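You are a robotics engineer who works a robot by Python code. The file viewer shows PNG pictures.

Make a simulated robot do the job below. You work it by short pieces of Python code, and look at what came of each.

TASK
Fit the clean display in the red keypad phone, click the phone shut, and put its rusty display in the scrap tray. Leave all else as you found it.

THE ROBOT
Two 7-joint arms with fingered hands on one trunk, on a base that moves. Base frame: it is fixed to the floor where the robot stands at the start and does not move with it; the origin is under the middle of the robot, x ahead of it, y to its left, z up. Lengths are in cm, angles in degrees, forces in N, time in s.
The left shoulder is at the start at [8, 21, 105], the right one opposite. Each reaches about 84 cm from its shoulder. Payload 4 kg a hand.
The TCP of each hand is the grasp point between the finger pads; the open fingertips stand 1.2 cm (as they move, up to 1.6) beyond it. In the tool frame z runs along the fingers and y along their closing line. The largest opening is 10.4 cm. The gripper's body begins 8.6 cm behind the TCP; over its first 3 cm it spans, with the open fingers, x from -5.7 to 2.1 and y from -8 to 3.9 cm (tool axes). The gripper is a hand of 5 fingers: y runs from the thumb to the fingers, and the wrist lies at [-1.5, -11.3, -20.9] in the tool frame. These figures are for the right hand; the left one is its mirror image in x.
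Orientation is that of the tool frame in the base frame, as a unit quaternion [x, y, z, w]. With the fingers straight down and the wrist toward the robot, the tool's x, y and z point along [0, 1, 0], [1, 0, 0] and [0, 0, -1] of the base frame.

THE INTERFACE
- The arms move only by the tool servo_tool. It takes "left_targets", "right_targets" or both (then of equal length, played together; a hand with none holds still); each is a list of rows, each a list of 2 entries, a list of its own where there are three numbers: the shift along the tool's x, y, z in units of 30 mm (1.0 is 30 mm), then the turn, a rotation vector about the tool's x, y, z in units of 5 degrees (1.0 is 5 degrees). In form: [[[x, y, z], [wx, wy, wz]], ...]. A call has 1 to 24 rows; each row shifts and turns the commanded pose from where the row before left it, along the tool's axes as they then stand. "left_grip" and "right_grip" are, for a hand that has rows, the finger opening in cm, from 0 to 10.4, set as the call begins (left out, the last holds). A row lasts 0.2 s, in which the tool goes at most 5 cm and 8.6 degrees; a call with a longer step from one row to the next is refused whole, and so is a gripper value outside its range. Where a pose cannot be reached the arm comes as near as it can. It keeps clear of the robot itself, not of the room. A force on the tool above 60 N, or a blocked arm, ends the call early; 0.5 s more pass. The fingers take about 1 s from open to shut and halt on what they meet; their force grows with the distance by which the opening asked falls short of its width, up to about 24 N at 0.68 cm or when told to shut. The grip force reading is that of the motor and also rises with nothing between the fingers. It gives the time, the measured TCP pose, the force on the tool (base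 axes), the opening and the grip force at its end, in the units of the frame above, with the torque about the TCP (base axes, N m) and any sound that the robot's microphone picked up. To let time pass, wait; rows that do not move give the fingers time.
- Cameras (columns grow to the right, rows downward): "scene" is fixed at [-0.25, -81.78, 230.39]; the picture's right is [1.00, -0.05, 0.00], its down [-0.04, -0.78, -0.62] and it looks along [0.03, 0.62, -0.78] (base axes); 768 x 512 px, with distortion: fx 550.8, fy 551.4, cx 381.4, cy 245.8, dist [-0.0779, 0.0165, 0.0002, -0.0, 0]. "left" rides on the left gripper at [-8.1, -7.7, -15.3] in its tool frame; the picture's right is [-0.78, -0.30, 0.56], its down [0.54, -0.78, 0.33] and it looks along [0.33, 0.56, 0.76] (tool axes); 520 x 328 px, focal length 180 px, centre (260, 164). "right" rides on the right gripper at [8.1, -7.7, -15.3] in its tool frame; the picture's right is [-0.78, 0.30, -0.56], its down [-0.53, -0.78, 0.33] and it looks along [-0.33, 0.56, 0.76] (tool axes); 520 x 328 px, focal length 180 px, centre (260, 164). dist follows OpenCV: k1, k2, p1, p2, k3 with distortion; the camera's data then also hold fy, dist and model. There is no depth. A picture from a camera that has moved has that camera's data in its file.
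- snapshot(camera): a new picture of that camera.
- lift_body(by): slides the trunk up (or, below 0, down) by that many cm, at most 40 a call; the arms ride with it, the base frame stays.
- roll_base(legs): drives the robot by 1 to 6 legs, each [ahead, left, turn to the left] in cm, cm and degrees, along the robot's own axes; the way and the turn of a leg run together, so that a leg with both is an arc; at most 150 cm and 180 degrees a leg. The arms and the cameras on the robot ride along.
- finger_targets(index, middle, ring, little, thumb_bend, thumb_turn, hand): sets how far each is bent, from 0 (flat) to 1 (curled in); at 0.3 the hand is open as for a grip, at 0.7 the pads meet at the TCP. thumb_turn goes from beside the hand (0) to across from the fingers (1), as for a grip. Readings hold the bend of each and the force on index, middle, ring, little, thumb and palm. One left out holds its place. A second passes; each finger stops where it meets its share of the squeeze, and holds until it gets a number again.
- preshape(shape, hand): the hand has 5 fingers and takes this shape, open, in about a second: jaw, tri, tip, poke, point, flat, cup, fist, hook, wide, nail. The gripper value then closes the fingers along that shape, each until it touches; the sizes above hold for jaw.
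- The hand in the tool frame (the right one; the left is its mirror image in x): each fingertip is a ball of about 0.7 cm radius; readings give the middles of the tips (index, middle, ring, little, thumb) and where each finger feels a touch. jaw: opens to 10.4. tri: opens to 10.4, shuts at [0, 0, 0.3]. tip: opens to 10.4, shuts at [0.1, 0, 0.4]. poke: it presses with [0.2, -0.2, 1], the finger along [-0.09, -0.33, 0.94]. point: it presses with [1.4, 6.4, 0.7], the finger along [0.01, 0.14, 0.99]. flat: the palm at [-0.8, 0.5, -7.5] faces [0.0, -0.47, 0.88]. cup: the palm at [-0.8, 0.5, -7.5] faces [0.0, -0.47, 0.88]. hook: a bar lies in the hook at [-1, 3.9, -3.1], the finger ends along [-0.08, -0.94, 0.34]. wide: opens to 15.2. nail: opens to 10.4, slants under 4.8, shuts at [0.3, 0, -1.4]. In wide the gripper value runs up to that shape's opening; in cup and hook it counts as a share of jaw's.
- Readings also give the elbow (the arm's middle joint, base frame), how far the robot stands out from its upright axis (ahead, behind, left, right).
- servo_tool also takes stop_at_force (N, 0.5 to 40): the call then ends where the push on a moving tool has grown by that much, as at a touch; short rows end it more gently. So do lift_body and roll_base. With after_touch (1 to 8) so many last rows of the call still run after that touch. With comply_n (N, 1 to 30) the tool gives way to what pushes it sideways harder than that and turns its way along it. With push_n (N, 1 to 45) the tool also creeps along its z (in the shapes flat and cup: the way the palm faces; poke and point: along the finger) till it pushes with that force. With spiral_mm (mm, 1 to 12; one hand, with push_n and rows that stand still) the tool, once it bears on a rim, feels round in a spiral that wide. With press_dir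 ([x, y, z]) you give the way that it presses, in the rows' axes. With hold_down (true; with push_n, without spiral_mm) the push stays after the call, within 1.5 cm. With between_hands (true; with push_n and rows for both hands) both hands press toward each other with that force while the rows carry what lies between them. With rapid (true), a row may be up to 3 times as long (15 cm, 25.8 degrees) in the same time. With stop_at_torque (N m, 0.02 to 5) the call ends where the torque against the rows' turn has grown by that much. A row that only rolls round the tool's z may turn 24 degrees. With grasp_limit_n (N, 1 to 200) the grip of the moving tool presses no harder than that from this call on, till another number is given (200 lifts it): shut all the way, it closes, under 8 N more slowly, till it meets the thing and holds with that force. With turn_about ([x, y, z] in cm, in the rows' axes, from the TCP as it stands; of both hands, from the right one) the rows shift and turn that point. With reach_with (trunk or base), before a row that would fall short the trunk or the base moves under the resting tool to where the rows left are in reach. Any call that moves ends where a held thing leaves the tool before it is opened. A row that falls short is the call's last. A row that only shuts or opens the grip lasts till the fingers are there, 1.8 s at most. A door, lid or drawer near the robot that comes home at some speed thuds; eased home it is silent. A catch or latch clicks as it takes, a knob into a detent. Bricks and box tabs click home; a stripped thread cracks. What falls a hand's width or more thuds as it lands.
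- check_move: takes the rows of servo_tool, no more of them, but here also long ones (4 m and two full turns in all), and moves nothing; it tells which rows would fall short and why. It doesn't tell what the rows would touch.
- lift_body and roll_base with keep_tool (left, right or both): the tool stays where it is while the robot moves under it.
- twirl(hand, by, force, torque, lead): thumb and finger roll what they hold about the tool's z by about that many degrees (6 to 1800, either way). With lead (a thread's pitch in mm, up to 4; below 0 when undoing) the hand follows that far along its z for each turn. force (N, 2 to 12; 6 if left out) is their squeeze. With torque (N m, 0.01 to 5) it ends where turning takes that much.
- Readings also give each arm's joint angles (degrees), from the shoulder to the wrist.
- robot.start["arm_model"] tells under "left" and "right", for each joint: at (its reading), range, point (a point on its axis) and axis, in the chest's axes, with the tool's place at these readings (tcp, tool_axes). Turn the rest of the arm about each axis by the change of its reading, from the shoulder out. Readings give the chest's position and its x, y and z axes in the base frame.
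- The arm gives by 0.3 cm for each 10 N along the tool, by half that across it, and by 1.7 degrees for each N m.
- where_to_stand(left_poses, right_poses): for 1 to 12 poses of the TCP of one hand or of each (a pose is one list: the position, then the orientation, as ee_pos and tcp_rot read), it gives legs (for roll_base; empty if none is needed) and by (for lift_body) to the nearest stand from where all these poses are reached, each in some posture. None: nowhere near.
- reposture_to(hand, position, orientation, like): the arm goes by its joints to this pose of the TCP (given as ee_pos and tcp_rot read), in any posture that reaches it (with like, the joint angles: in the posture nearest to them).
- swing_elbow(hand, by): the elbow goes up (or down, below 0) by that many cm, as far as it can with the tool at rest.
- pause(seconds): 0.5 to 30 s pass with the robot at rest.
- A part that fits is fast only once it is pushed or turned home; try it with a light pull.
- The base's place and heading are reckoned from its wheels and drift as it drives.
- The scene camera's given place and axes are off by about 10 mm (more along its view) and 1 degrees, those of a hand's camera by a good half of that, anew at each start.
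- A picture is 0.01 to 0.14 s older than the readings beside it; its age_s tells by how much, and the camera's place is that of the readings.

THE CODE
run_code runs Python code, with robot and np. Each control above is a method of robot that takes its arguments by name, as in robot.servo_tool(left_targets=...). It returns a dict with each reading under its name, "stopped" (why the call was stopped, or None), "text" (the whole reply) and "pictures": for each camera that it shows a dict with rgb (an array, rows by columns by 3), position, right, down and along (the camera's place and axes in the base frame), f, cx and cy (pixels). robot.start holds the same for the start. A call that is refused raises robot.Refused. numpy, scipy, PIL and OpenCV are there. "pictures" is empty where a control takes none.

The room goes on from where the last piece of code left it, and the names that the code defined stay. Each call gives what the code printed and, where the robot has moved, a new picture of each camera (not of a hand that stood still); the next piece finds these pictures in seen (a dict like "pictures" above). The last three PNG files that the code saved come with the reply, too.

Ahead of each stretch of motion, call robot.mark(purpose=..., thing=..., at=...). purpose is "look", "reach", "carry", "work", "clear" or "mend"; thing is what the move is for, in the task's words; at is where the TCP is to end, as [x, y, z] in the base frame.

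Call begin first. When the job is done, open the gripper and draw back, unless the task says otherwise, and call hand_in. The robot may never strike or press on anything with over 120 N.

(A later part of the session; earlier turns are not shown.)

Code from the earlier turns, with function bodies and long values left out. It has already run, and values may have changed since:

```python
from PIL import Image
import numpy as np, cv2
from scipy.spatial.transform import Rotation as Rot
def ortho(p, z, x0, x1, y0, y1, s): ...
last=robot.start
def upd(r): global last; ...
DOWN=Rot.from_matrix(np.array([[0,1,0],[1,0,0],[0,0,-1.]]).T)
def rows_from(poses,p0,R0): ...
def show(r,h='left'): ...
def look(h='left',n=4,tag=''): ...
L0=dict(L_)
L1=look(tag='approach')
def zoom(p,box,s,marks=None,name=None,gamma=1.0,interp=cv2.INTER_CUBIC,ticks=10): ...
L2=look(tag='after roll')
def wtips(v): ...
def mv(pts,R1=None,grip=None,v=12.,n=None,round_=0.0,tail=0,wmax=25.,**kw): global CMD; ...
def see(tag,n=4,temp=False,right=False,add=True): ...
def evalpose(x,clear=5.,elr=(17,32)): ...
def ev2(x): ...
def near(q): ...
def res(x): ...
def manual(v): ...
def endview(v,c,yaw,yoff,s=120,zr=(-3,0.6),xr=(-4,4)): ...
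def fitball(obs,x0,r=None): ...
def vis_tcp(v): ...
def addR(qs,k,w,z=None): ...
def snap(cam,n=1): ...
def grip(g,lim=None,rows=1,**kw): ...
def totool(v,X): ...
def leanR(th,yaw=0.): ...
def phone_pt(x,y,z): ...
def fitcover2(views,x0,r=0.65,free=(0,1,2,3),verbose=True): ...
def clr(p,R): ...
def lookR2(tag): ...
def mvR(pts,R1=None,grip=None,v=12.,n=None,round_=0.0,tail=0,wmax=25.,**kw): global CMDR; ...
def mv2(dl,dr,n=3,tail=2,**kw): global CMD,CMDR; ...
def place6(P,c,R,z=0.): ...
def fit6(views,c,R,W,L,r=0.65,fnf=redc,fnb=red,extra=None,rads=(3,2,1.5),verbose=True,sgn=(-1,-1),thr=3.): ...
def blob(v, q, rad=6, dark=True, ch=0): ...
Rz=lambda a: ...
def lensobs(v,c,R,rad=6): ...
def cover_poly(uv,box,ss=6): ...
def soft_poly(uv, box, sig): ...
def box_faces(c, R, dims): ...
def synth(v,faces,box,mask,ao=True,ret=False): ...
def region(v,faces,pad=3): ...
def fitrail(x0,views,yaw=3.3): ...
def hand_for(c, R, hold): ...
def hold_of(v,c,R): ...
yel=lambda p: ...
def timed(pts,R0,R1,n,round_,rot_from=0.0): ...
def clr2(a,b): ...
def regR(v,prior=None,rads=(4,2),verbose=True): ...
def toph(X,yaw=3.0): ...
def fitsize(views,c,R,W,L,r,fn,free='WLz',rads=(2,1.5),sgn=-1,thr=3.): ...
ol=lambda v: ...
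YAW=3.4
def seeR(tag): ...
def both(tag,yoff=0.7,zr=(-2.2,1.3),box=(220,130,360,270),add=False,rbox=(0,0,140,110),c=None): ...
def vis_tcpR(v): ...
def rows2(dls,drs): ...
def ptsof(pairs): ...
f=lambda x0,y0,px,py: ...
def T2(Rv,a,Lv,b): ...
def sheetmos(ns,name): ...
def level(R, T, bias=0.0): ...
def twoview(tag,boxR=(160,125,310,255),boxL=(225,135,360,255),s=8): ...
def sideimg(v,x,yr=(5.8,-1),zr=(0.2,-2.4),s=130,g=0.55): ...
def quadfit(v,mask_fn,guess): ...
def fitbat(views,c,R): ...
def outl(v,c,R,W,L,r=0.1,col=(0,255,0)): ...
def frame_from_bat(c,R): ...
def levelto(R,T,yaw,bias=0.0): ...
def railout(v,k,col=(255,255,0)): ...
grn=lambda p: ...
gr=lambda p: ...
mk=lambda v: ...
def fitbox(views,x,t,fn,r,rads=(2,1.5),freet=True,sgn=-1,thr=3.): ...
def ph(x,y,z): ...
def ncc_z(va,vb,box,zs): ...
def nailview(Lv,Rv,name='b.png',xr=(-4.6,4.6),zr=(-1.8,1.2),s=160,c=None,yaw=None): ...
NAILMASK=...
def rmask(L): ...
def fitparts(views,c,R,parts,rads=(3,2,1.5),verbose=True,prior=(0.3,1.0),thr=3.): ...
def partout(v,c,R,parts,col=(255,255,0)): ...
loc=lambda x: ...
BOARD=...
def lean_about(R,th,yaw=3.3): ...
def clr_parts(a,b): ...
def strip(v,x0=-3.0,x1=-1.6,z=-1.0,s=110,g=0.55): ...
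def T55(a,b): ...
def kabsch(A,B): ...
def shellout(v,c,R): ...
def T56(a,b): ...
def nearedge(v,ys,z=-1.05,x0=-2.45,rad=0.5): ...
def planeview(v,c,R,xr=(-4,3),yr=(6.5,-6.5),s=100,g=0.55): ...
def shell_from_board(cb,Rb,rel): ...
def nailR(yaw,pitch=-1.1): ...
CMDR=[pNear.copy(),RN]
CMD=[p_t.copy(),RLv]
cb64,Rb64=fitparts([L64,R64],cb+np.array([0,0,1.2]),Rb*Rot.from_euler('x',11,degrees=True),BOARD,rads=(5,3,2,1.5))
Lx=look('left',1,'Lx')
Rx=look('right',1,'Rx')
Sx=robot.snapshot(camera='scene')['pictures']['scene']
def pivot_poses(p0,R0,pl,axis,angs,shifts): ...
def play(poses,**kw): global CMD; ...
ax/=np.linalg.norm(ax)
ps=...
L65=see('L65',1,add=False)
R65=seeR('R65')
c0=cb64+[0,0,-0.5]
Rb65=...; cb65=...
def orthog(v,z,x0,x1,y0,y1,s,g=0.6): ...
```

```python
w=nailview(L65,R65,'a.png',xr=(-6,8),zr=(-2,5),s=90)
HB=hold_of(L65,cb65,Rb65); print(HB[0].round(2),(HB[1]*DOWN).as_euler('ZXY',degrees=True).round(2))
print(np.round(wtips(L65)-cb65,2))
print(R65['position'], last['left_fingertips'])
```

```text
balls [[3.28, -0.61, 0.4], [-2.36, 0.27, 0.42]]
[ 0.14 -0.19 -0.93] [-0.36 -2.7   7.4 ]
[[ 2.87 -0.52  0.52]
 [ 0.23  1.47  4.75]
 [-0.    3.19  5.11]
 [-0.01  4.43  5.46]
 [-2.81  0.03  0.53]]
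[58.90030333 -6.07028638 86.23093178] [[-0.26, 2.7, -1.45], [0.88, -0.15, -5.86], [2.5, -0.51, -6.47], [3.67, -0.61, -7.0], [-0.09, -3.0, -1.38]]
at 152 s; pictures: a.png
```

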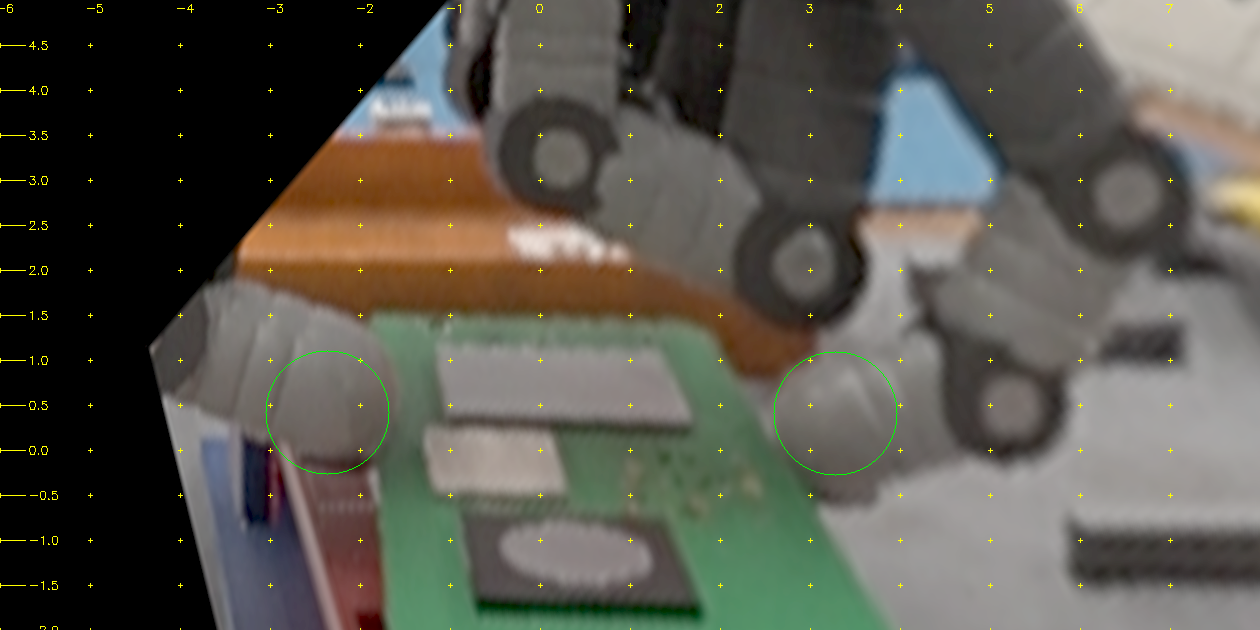

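```python
RLb=Rz(6.7)*Rot.from_euler('x',1.2,degrees=True)*CMD[1]
off=CMD[1].inv().apply(cb65-CMD[0])
cBrest=np.array([72.7,25.65,75.27]); pBrest=cBrest-RLb.apply(off); print(pBrest.round(2))
robot.mark(purpose='carry',thing='circuit board of the red keypad phone',at=[float(x) for x in pBrest])
r=mv([CMD[0]+[0.3,0.1,1.6],pBrest+[-0.8,-0.8,3.3],pBrest+[0,0,0.9]],RLb,n=12,round_=2.0)
L66=see('L66',1,add=False); L66['occ']=NAILMASK; R66=seeR('R66')
p,Rt=vis_tcp(L66); cb66,Rb66=fitparts([L66,R66],p+Rt.apply(HB[0]),Rt*HB[1],BOARD)
h=hold_of(L66,cb66,Rb66); print(h[0].round(2),(h[1]*DOWN).as_euler('ZXY',degrees=True).round(2))
zoom(R66,(90,40,210,140),9,partout(R66,cb66,Rb66,BOARD)+railout(R66,'C1',(0,255,255))+railout(R66,'D2',(0,255,255)),'a.png',0.6); zoom(L66,(195,125,365,275),7,partout(L66,cb66,Rb66,BOARD)+railout(L66,'C1',(0,255,255))+railout(L66,'D2',(0,255,255)),'b.png',0.6)
```

```text
[72.86 25.41 74.27]
t 155.0 stop None | pos [73.43 25.95 75.28] rot [-7.79  0.97  3.08] F [-0.2, -0.3, -0.6] T [0.03, -0.03, -0.03] gap 4.03 gf 6.9 ff [5.6, 0.0, 0.0, 0.1, 5.6, 0.0]
   > left joints allow a turn about the tool's z of: [60.0, -80.0]
   cmd [72.86 25.41 75.17] read-cmd [0.57 0.54 0.11] tips [-0.26, 2.7, -1.45] [-0.09, -3.0, -1.38]
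L66 n 19 med 0.45 C [66.41 19.39 91.53] sd [0.015 0.02  0.026]
   vis tcp [73.03 25.29 75.29] vis-cmd [ 0.17 -0.13  0.12] rot [-7.92  1.24  2.9 ]
   side cam 48 [58.9  -6.07 86.23] 0.52
   parts [72.88 25.56 76.13] ph [10.55  7.16 -1.3 ] yaw/tilt/roll [ 3.61  0.9  -1.36] med 0.12 421
[ 0.17 -0.17 -0.87] [-0.39 -2.87  8.78]
at 155 s; pictures: scene, left, a.png, b.png
```

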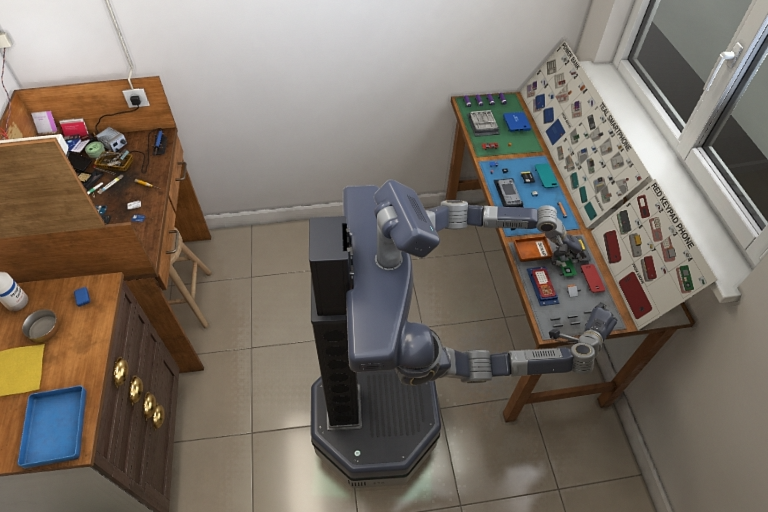

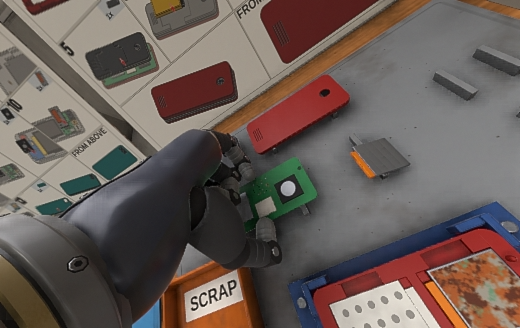

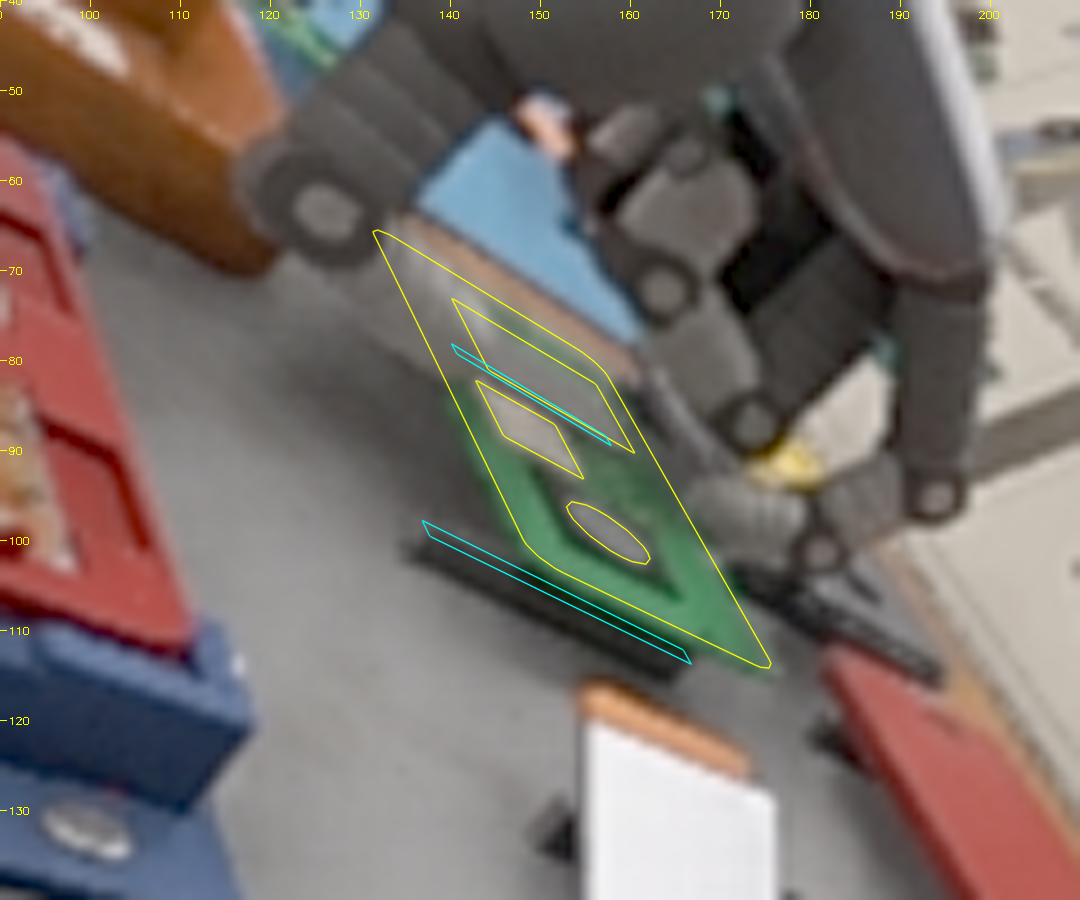

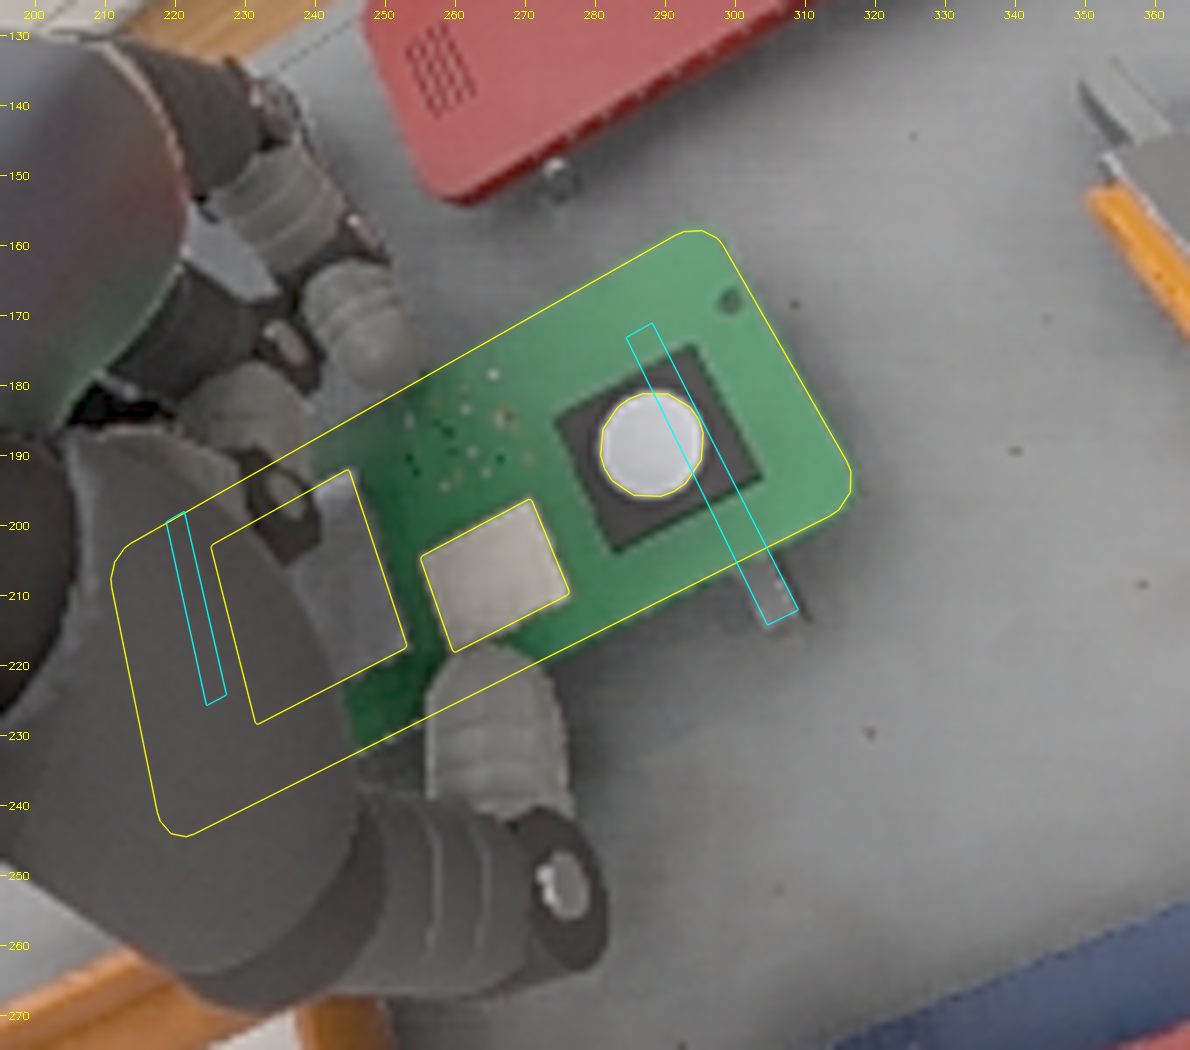

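```python
tgt=CMD[0]+[-0.15,0.27,-0.86]
robot.mark(purpose='carry',thing='circuit board of the red keypad phone',at=[float(x) for x in tgt])
r=mv([CMD[0]+[-0.15,0.27,-0.4],tgt],Rot.from_euler('x',-0.5,degrees=True)*CMD[1],n=5,round_=0.3)
L67=see('L67',1,add=False); L67['occ']=NAILMASK; R67=seeR('R67')
p,Rt=vis_tcp(L67); cb67,Rb67=fitparts([L67,R67],p+Rt.apply(h[0]),Rt*h[1],BOARD)
h=hold_of(L67,cb67,Rb67); print(h[0].round(2),(h[1]*DOWN).as_euler('ZXY',degrees=True).round(2))
zoom(R67,(90,40,210,140),9,railout(R67,'D2',(0,255,255)),'a.png',0.6); zoom(L67,(195,125,365,275),7,partout(L67,cb67,Rb67,BOARD)+railout(L67,'C1',(0,255,255))+railout(L67,'D2',(0,255,255)),'b.png',0.6)
```

```text
t 156.4 stop None | pos [73.3  26.34 74.53] rot [-8.52  0.89  3.08] F [-0.5, -0.3, 3.4] T [0.02, 0.03, 0.01] gap 4.04 gf 7.3 ff [6.8, 0.1, 0.0, 0.1, 7.1, 0.1]
   > left joints allow a turn about the tool's z of: [60.0, -90.0]
   cmd [72.71 25.68 74.31] read-cmd [0.59 0.66 0.22] tips [-0.26, 2.7, -1.45] [-0.15, -2.87, -1.54]
L67 n 16 med 0.4 C [66.18 19.88 90.67] sd [0.016 0.023 0.028]
   vis tcp [72.93 25.59 74.42] vis-cmd [ 0.23 -0.09  0.11] rot [-8.61  0.75  2.91]
   side cam 48 [58.88 -6.07 86.25] 0.51
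   parts [72.71 25.85 75.41] ph [10.4   7.46 -2.02] yaw/tilt/roll [ 3.74  0.15 -0.62] med 0.11 416
[ 0.12 -0.23 -1.02] [-0.65 -1.71  8.73]
at 156 s; pictures: scene, left, a.png, b.png
```

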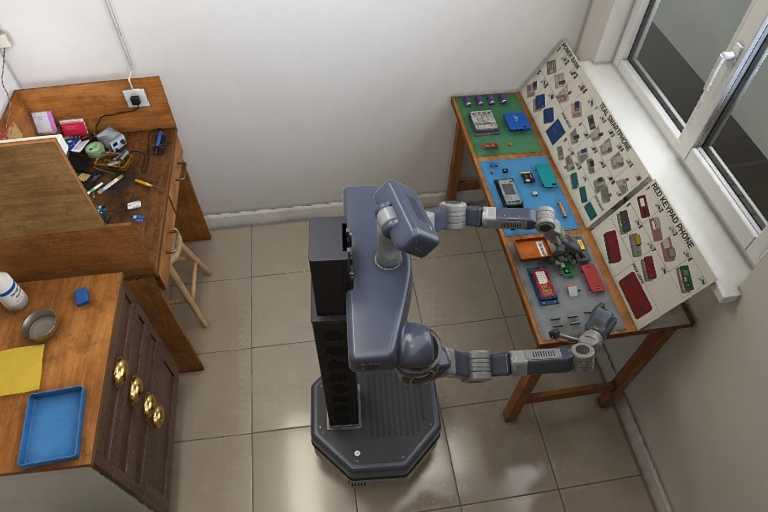

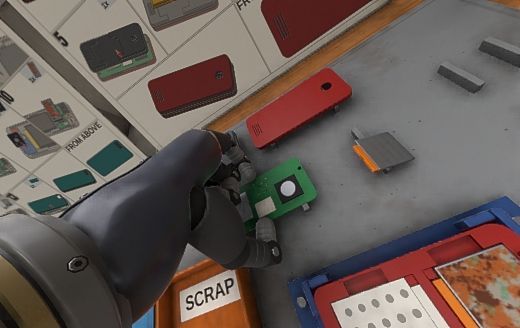

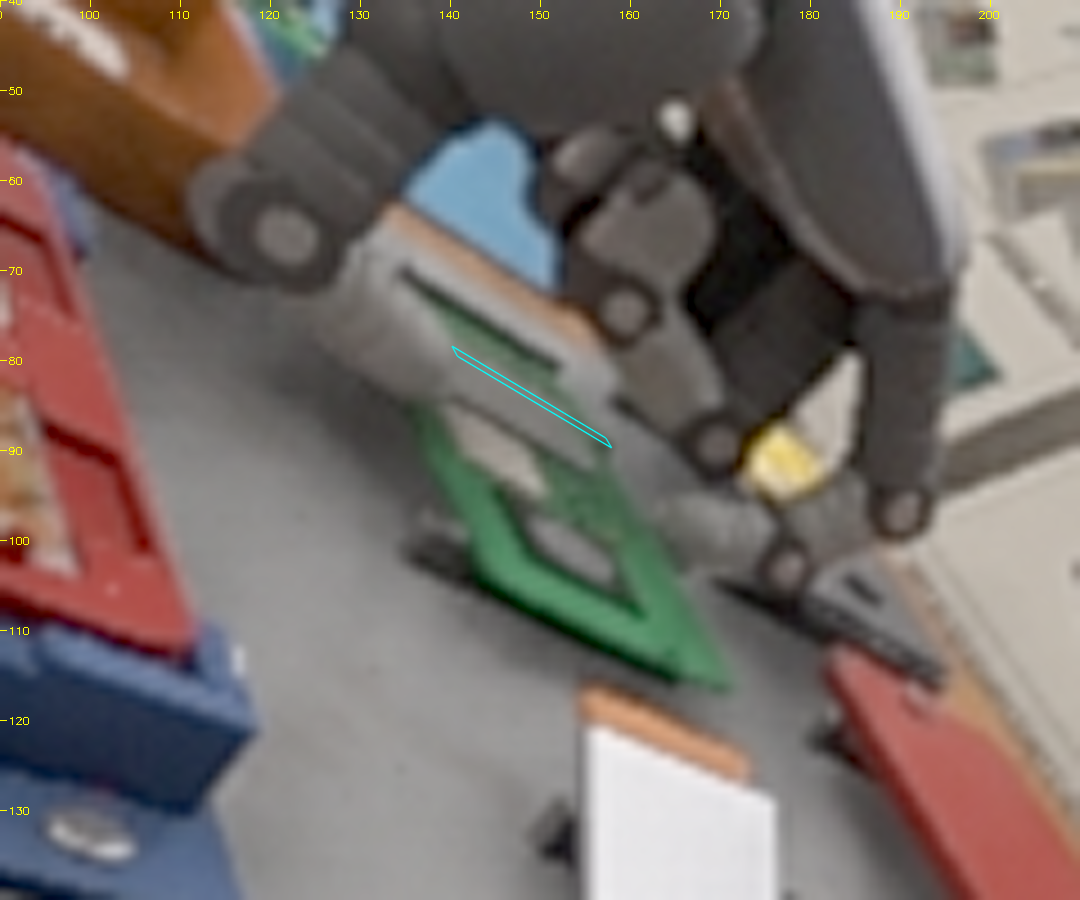

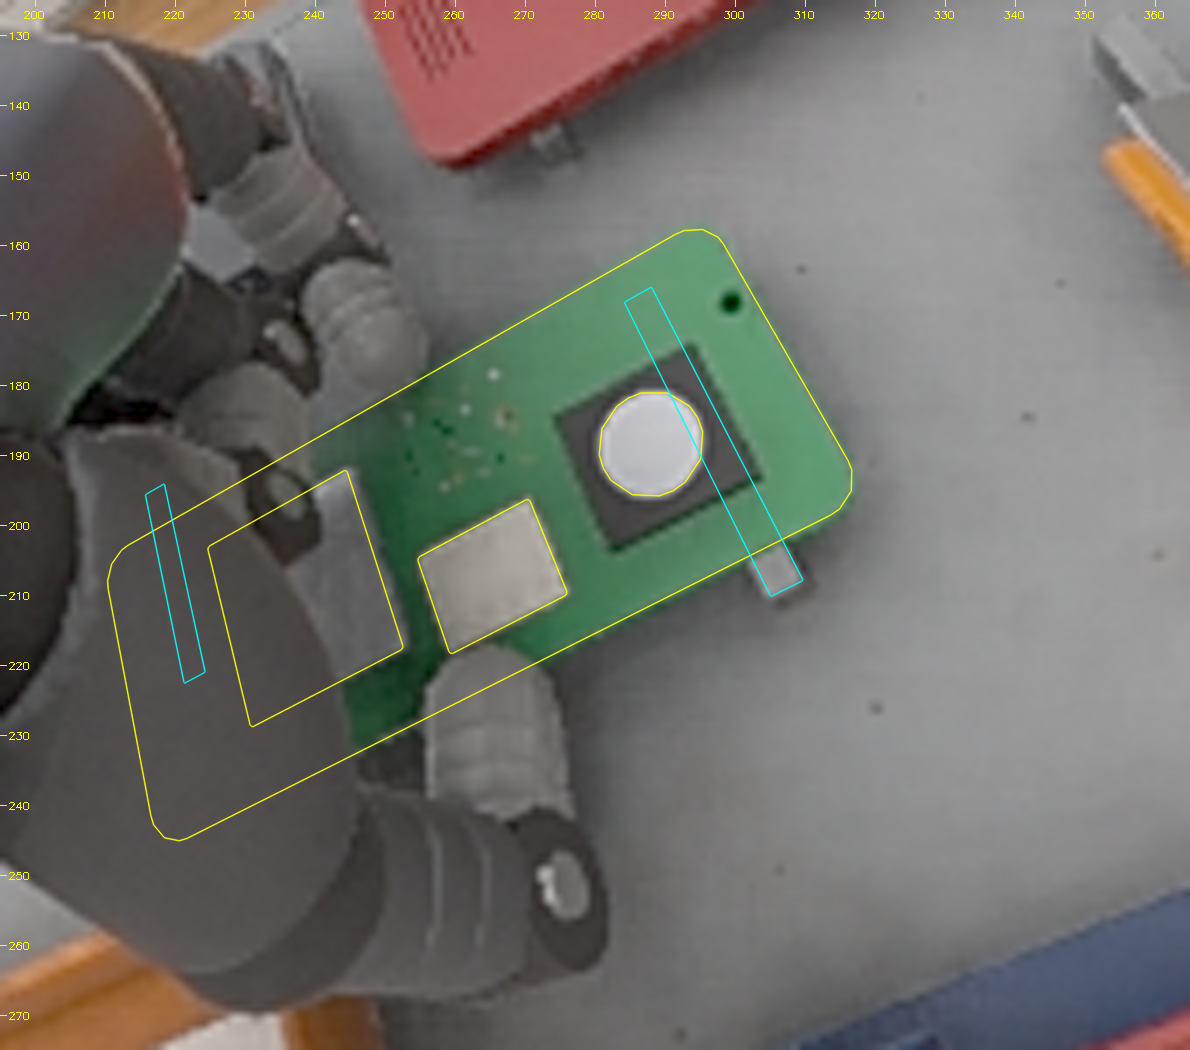

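```python
c0=ph(0,0,-1.05)
a=planeview(L66,c0,Rz(YAW),(-3.2,3.2),(6.5,-6.5),90,0.7); b=planeview(R67,c0,Rz(YAW),(-3.2,3.2),(6.5,-6.5),90,0.6)
Image.fromarray(np.vstack([a,b])).save('a.png')
zoom(R67,(0,20,130,140),9,None,'b.png',0.6)
zoom(L66,(330,110,430,200),11,None,'c.png',0.7)
```

```text
at 156 s; pictures: a.png, b.png, c.png
```

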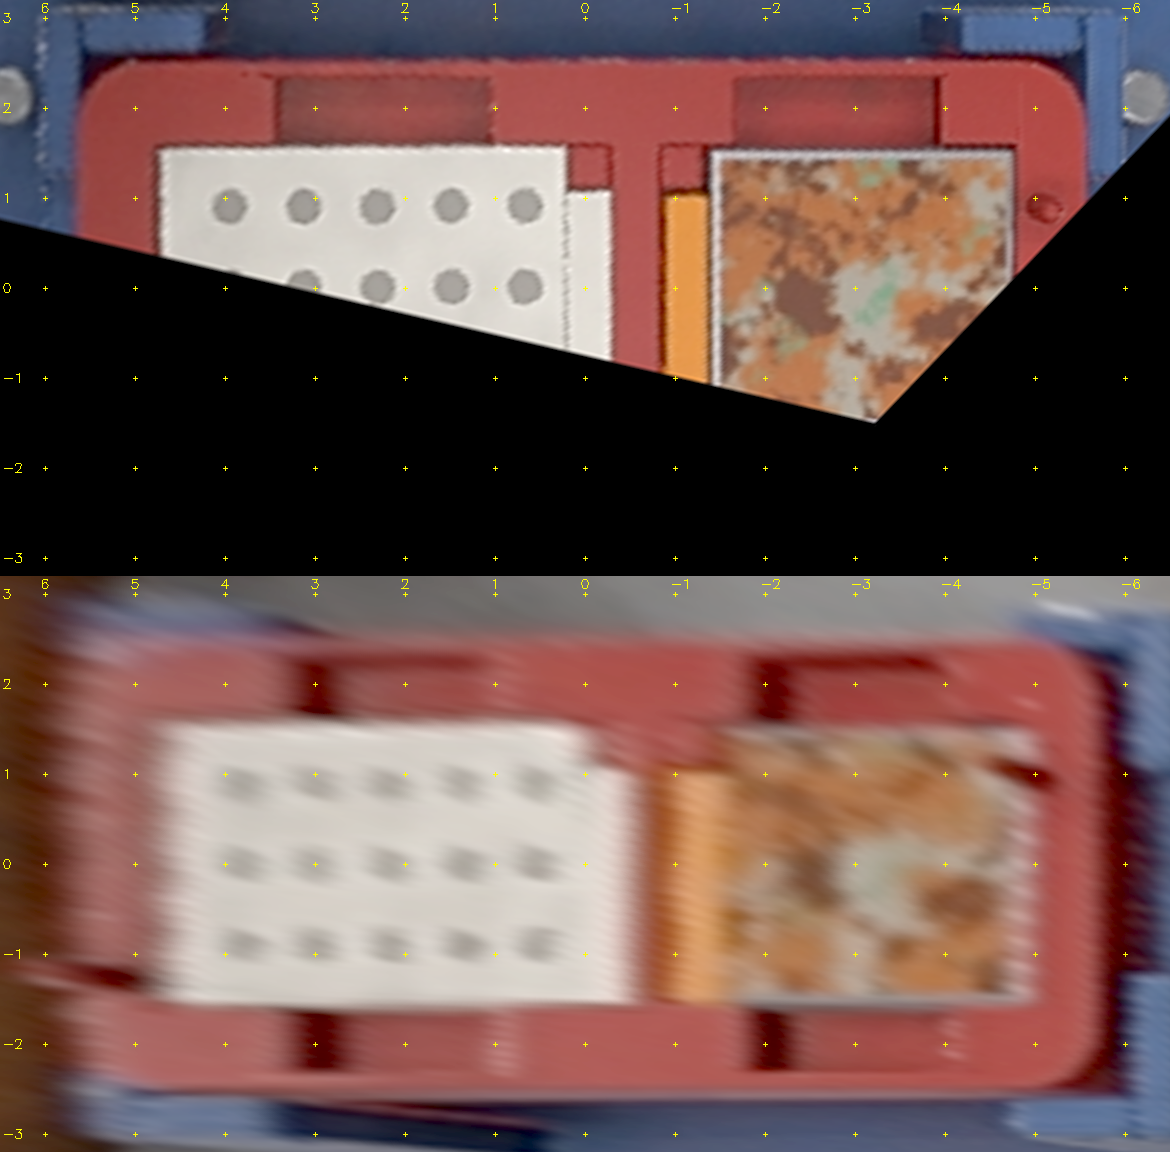

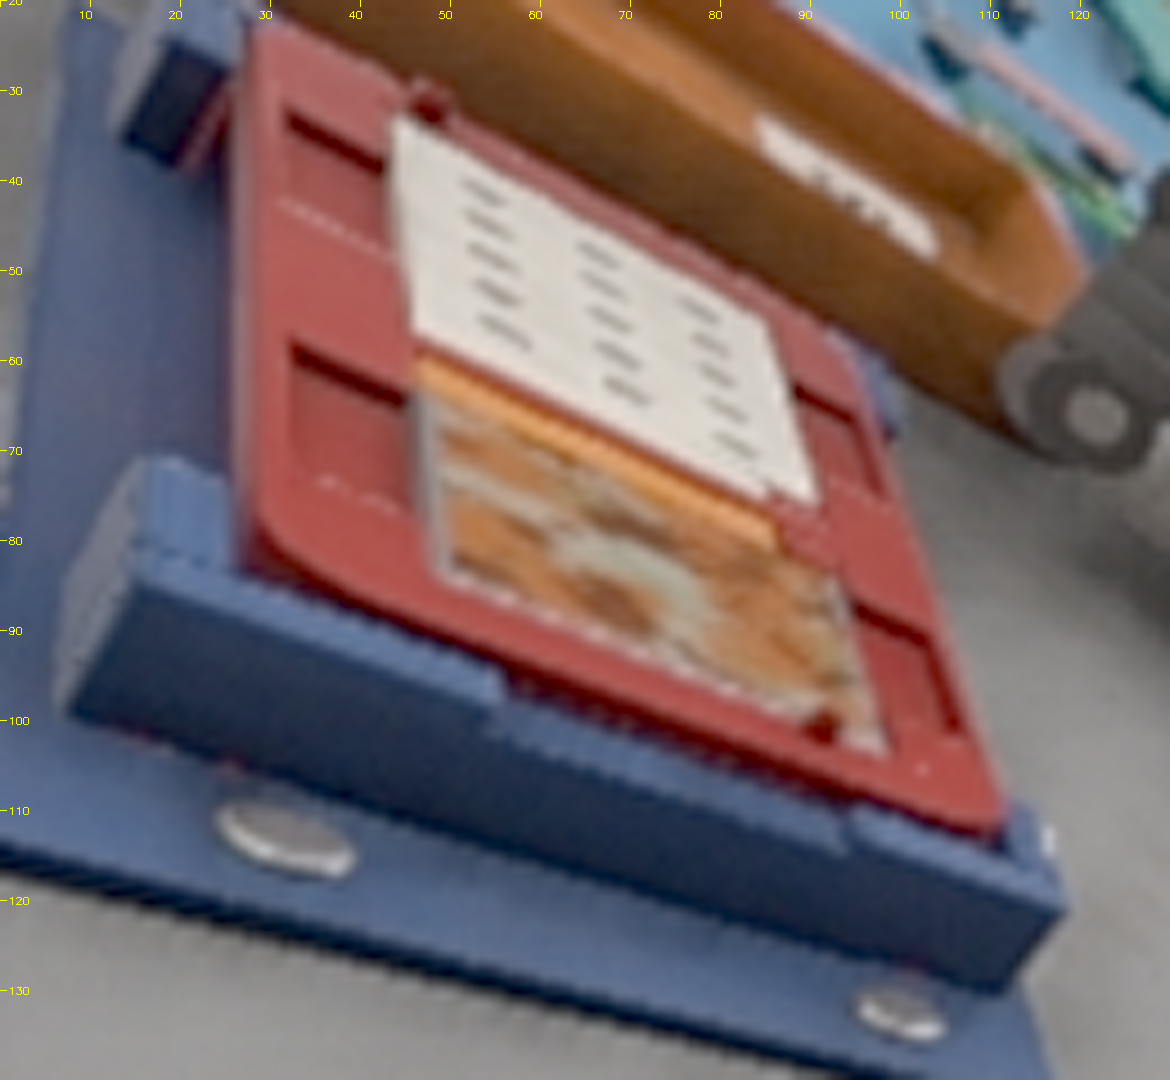

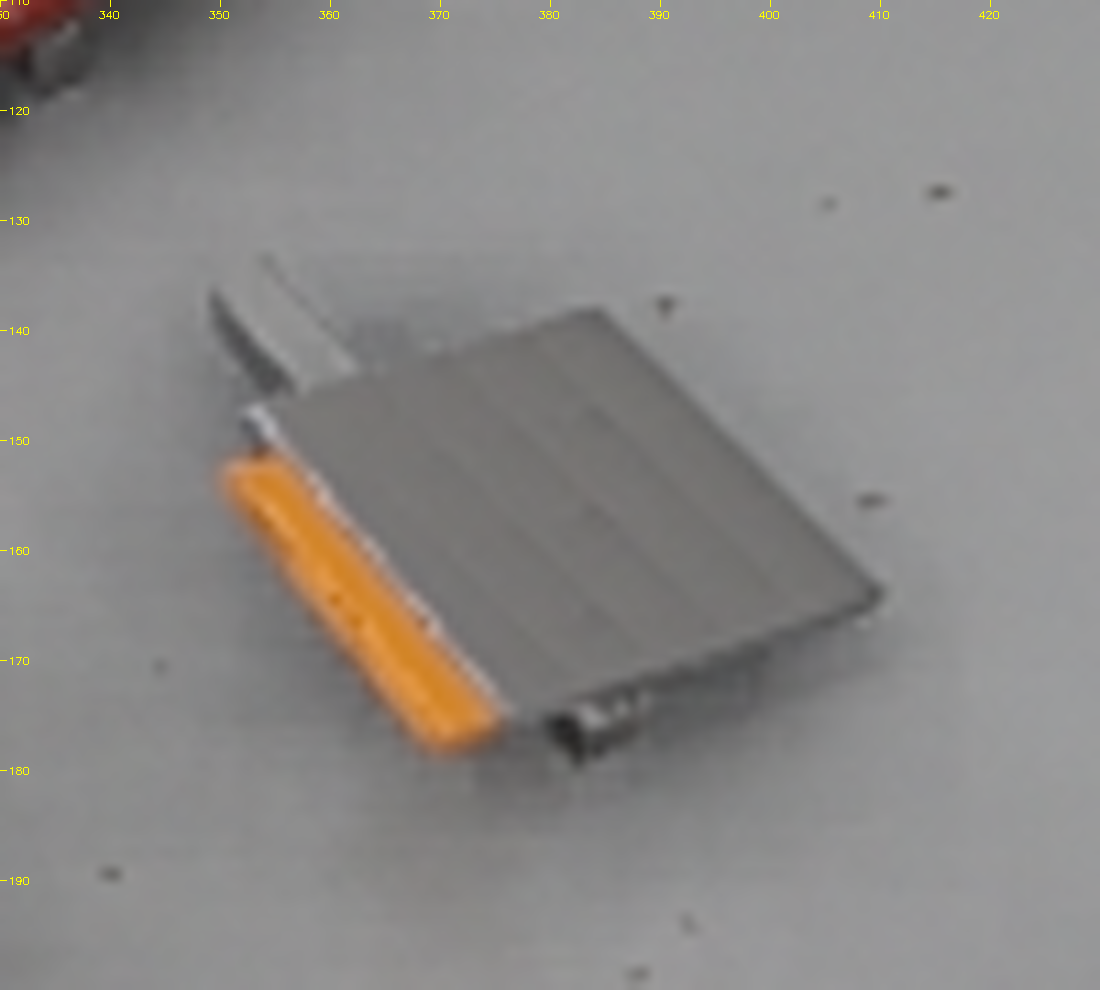

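```python
REL_B=[CMD[0].copy(),CMD[1]]
robot.mark(purpose='clear',thing='circuit board of the red keypad phone',at=[float(x) for x in CMD[0]+[0,0,1.5]])
r=mv([CMD[0]+[0,0,0.1]],n=2)
REL_B=[CMD[0].copy(),CMD[1]]
r=grip(4.7)
L68=see('L68',1,add=False); L68['occ']=NAILMASK; R68=seeR('R68')
cb68,Rb68=fitparts([L68,R68],cb67,Rb67,BOARD)
print(np.round(wtips(L68)[[0,4]]-cb68,2))
zoom(R68,(90,40,210,140),9,None,'a.png',0.6); zoom(L68,(195,125,365,275),7,partout(L68,cb68,Rb68,BOARD),'b.png',0.6)
```

```text
t 157.0 stop None | pos [73.28 26.34 74.54] rot [-8.27  0.97  3.08] F [0.3, 1.2, 1.9] T [0.01, -0.02, 0.0] gap 4.04 gf 7.2 ff [6.6, 0.0, 0.1, 0.0, 6.2, 0.0]
   > left joints allow a turn about the tool's z of: [60.0, -90.0]
   cmd [72.71 25.68 74.41] read-cmd [0.57 0.66 0.13] tips [-0.26, 2.7, -1.45] [-0.07, -2.73, -1.47]
t 158.3 stop None | pos [73.29 26.31 74.52] rot [-8.27  0.97  3.08] F [-0.3, 0.2, -0.7] T [-0.04, -0.01, -0.04] gap 4.52 gf 0.1 ff [0.0, 0.1, 0.0, 0.0, 0.0, 0.1]
   > left joints allow a turn about the tool's z of: [60.0, -90.0]
   tips [-0.08, 3.07, -1.4] [-0.04, -3.12, -1.39]
L68 n 16 med 0.43 C [66.21 19.76 90.63] sd [0.015 0.019 0.026]
   vis tcp [72.95 25.54 74.39] vis-cmd [ 0.24 -0.14 -0.02] rot [-8.38  0.81  2.96]
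   side cam 48 [58.9  -6.07 86.23] 0.46
   parts [72.71 25.82 75.41] ph [10.39  7.42 -2.02] yaw/tilt/roll [ 3.92  0.38 -0.66] med 0.12 407
[[ 3.33  0.01  0.32]
 [-2.86 -0.27  0.41]]
at 158 s; pictures: scene, left, a.png, b.png
```

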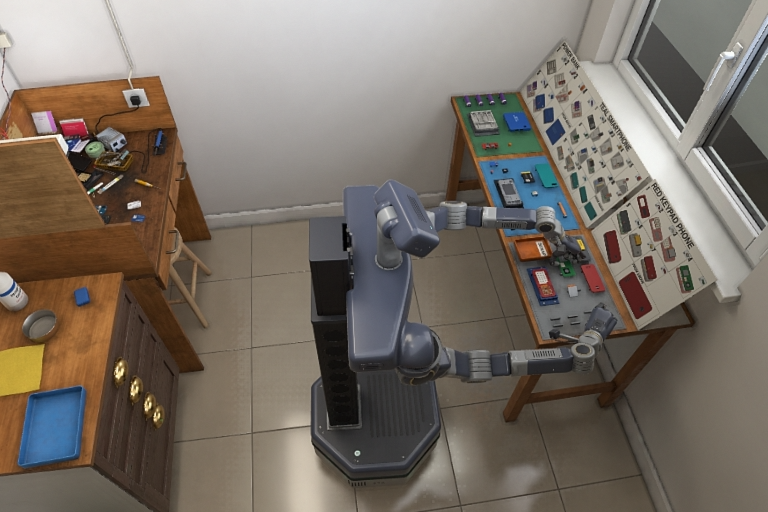

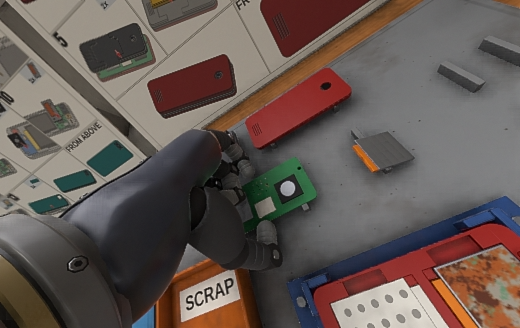

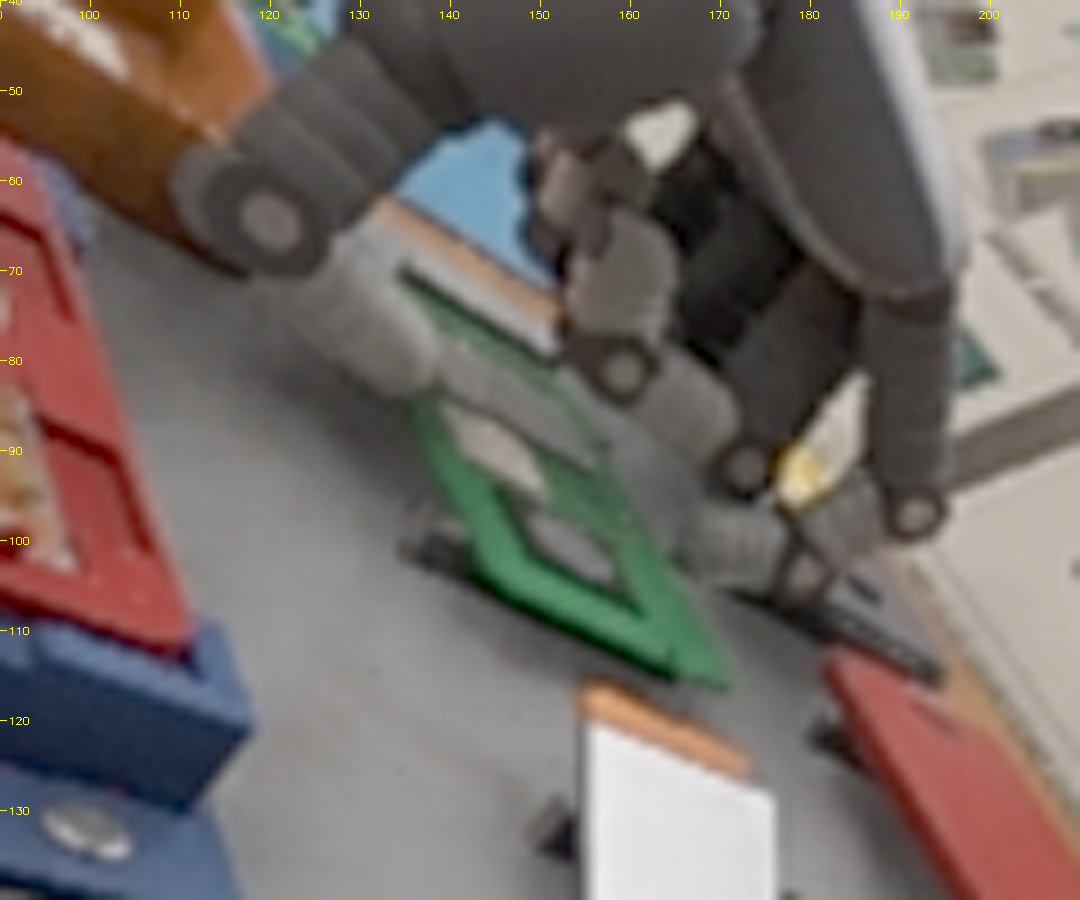

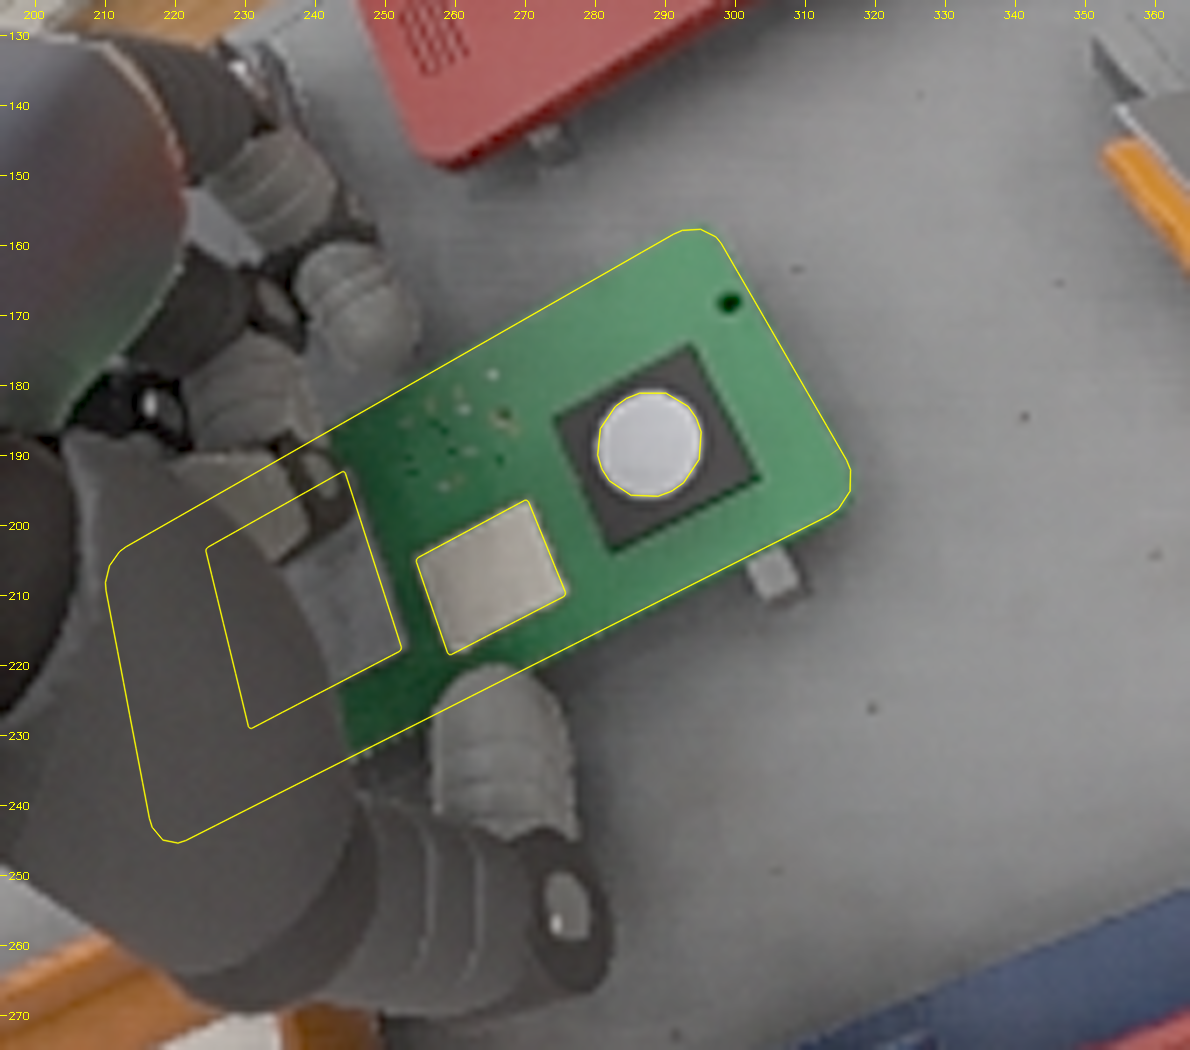

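```python
robot.mark(purpose='clear',thing='circuit board of the red keypad phone',at=[float(x) for x in CMD[0]+[-0.3,0,1.3]])
r=mv([CMD[0]+[-0.22,0,0.1],CMD[0]+[-0.3,0,1.3]],n=3,round_=0.2)
RLd=nailR(3.4,0.6)
pD=ph(-0.03,-2.85,0); pD[2]=75.62
robot.mark(purpose='reach',thing='rusty display',at=[float(x) for x in pD])
r=mv([CMD[0]+[-1.0,-1.0,2.4],pD+[0.6,0.6,2.8],pD+[0,0,0.55]],RLd,grip=3.3,n=11,round_=2.0)
L69=see('L69',1,add=False); L69['occ']=NAILMASK; R69=seeR('R69')
w=nailview(L69,R69,'a.png',xr=(-4.6,4.6),zr=(-2.2,1.5),s=130)
zoom(L69,(195,125,365,275),7,None,'b.png',0.6)
Image.fromarray(planeview(L69,ph(0,0,-1.05),Rz(YAW),(-3.2,3.2),(2,-6.5),130,0.7)).save('c.png')
```

```text
t 159.2 stop None | pos [72.88 26.18 75.67] rot [-8.27  0.97  3.08] F [0.3, -0.1, -0.1] T [0.02, 0.0, 0.01] gap 4.52 gf 0.0 ff [0.0, 0.0, 0.0, 0.0, 0.0, 0.1]
   > left joints allow a turn about the tool's z of: [60.0, -90.0]
   cmd [72.41 25.68 75.71] read-cmd [ 0.47  0.5  -0.04] tips [-0.08, 3.07, -1.4] [-0.04, -3.12, -1.39]
t 162.0 stop None | pos [63.53 15.46 76.28] rot [0.16 0.65 3.4 ] F [0.2, 0.4, 0.5] T [-0.01, -0.01, 0.02] gap 3.26 gf 0.1 ff [0.1, 0.0, 0.0, 0.0, 0.0, 0.0]
   > left joints allow a turn about the tool's z of: [130.0, -130.0]
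   cmd [62.91 14.94 76.17] read-cmd [0.62 0.52 0.11] tips [-0.25, 2.41, -1.43] [-0.19, -2.42, -1.55]
L69 n 74 med 0.41 C [56.3   6.72 91.4 ] sd [0.004 0.004 0.008]
   vis tcp [62.96 14.92 76.21] vis-cmd [ 0.05 -0.02  0.04] rot [0.2  0.6  3.51]
   side cam 49 [58.91 -6.1  86.23] 0.5
   balls [[2.44, -3.12, 0.18], [-2.38, -3.07, 0.35]]
at 162 s; pictures: scene, left, a.png, b.png, c.png
```

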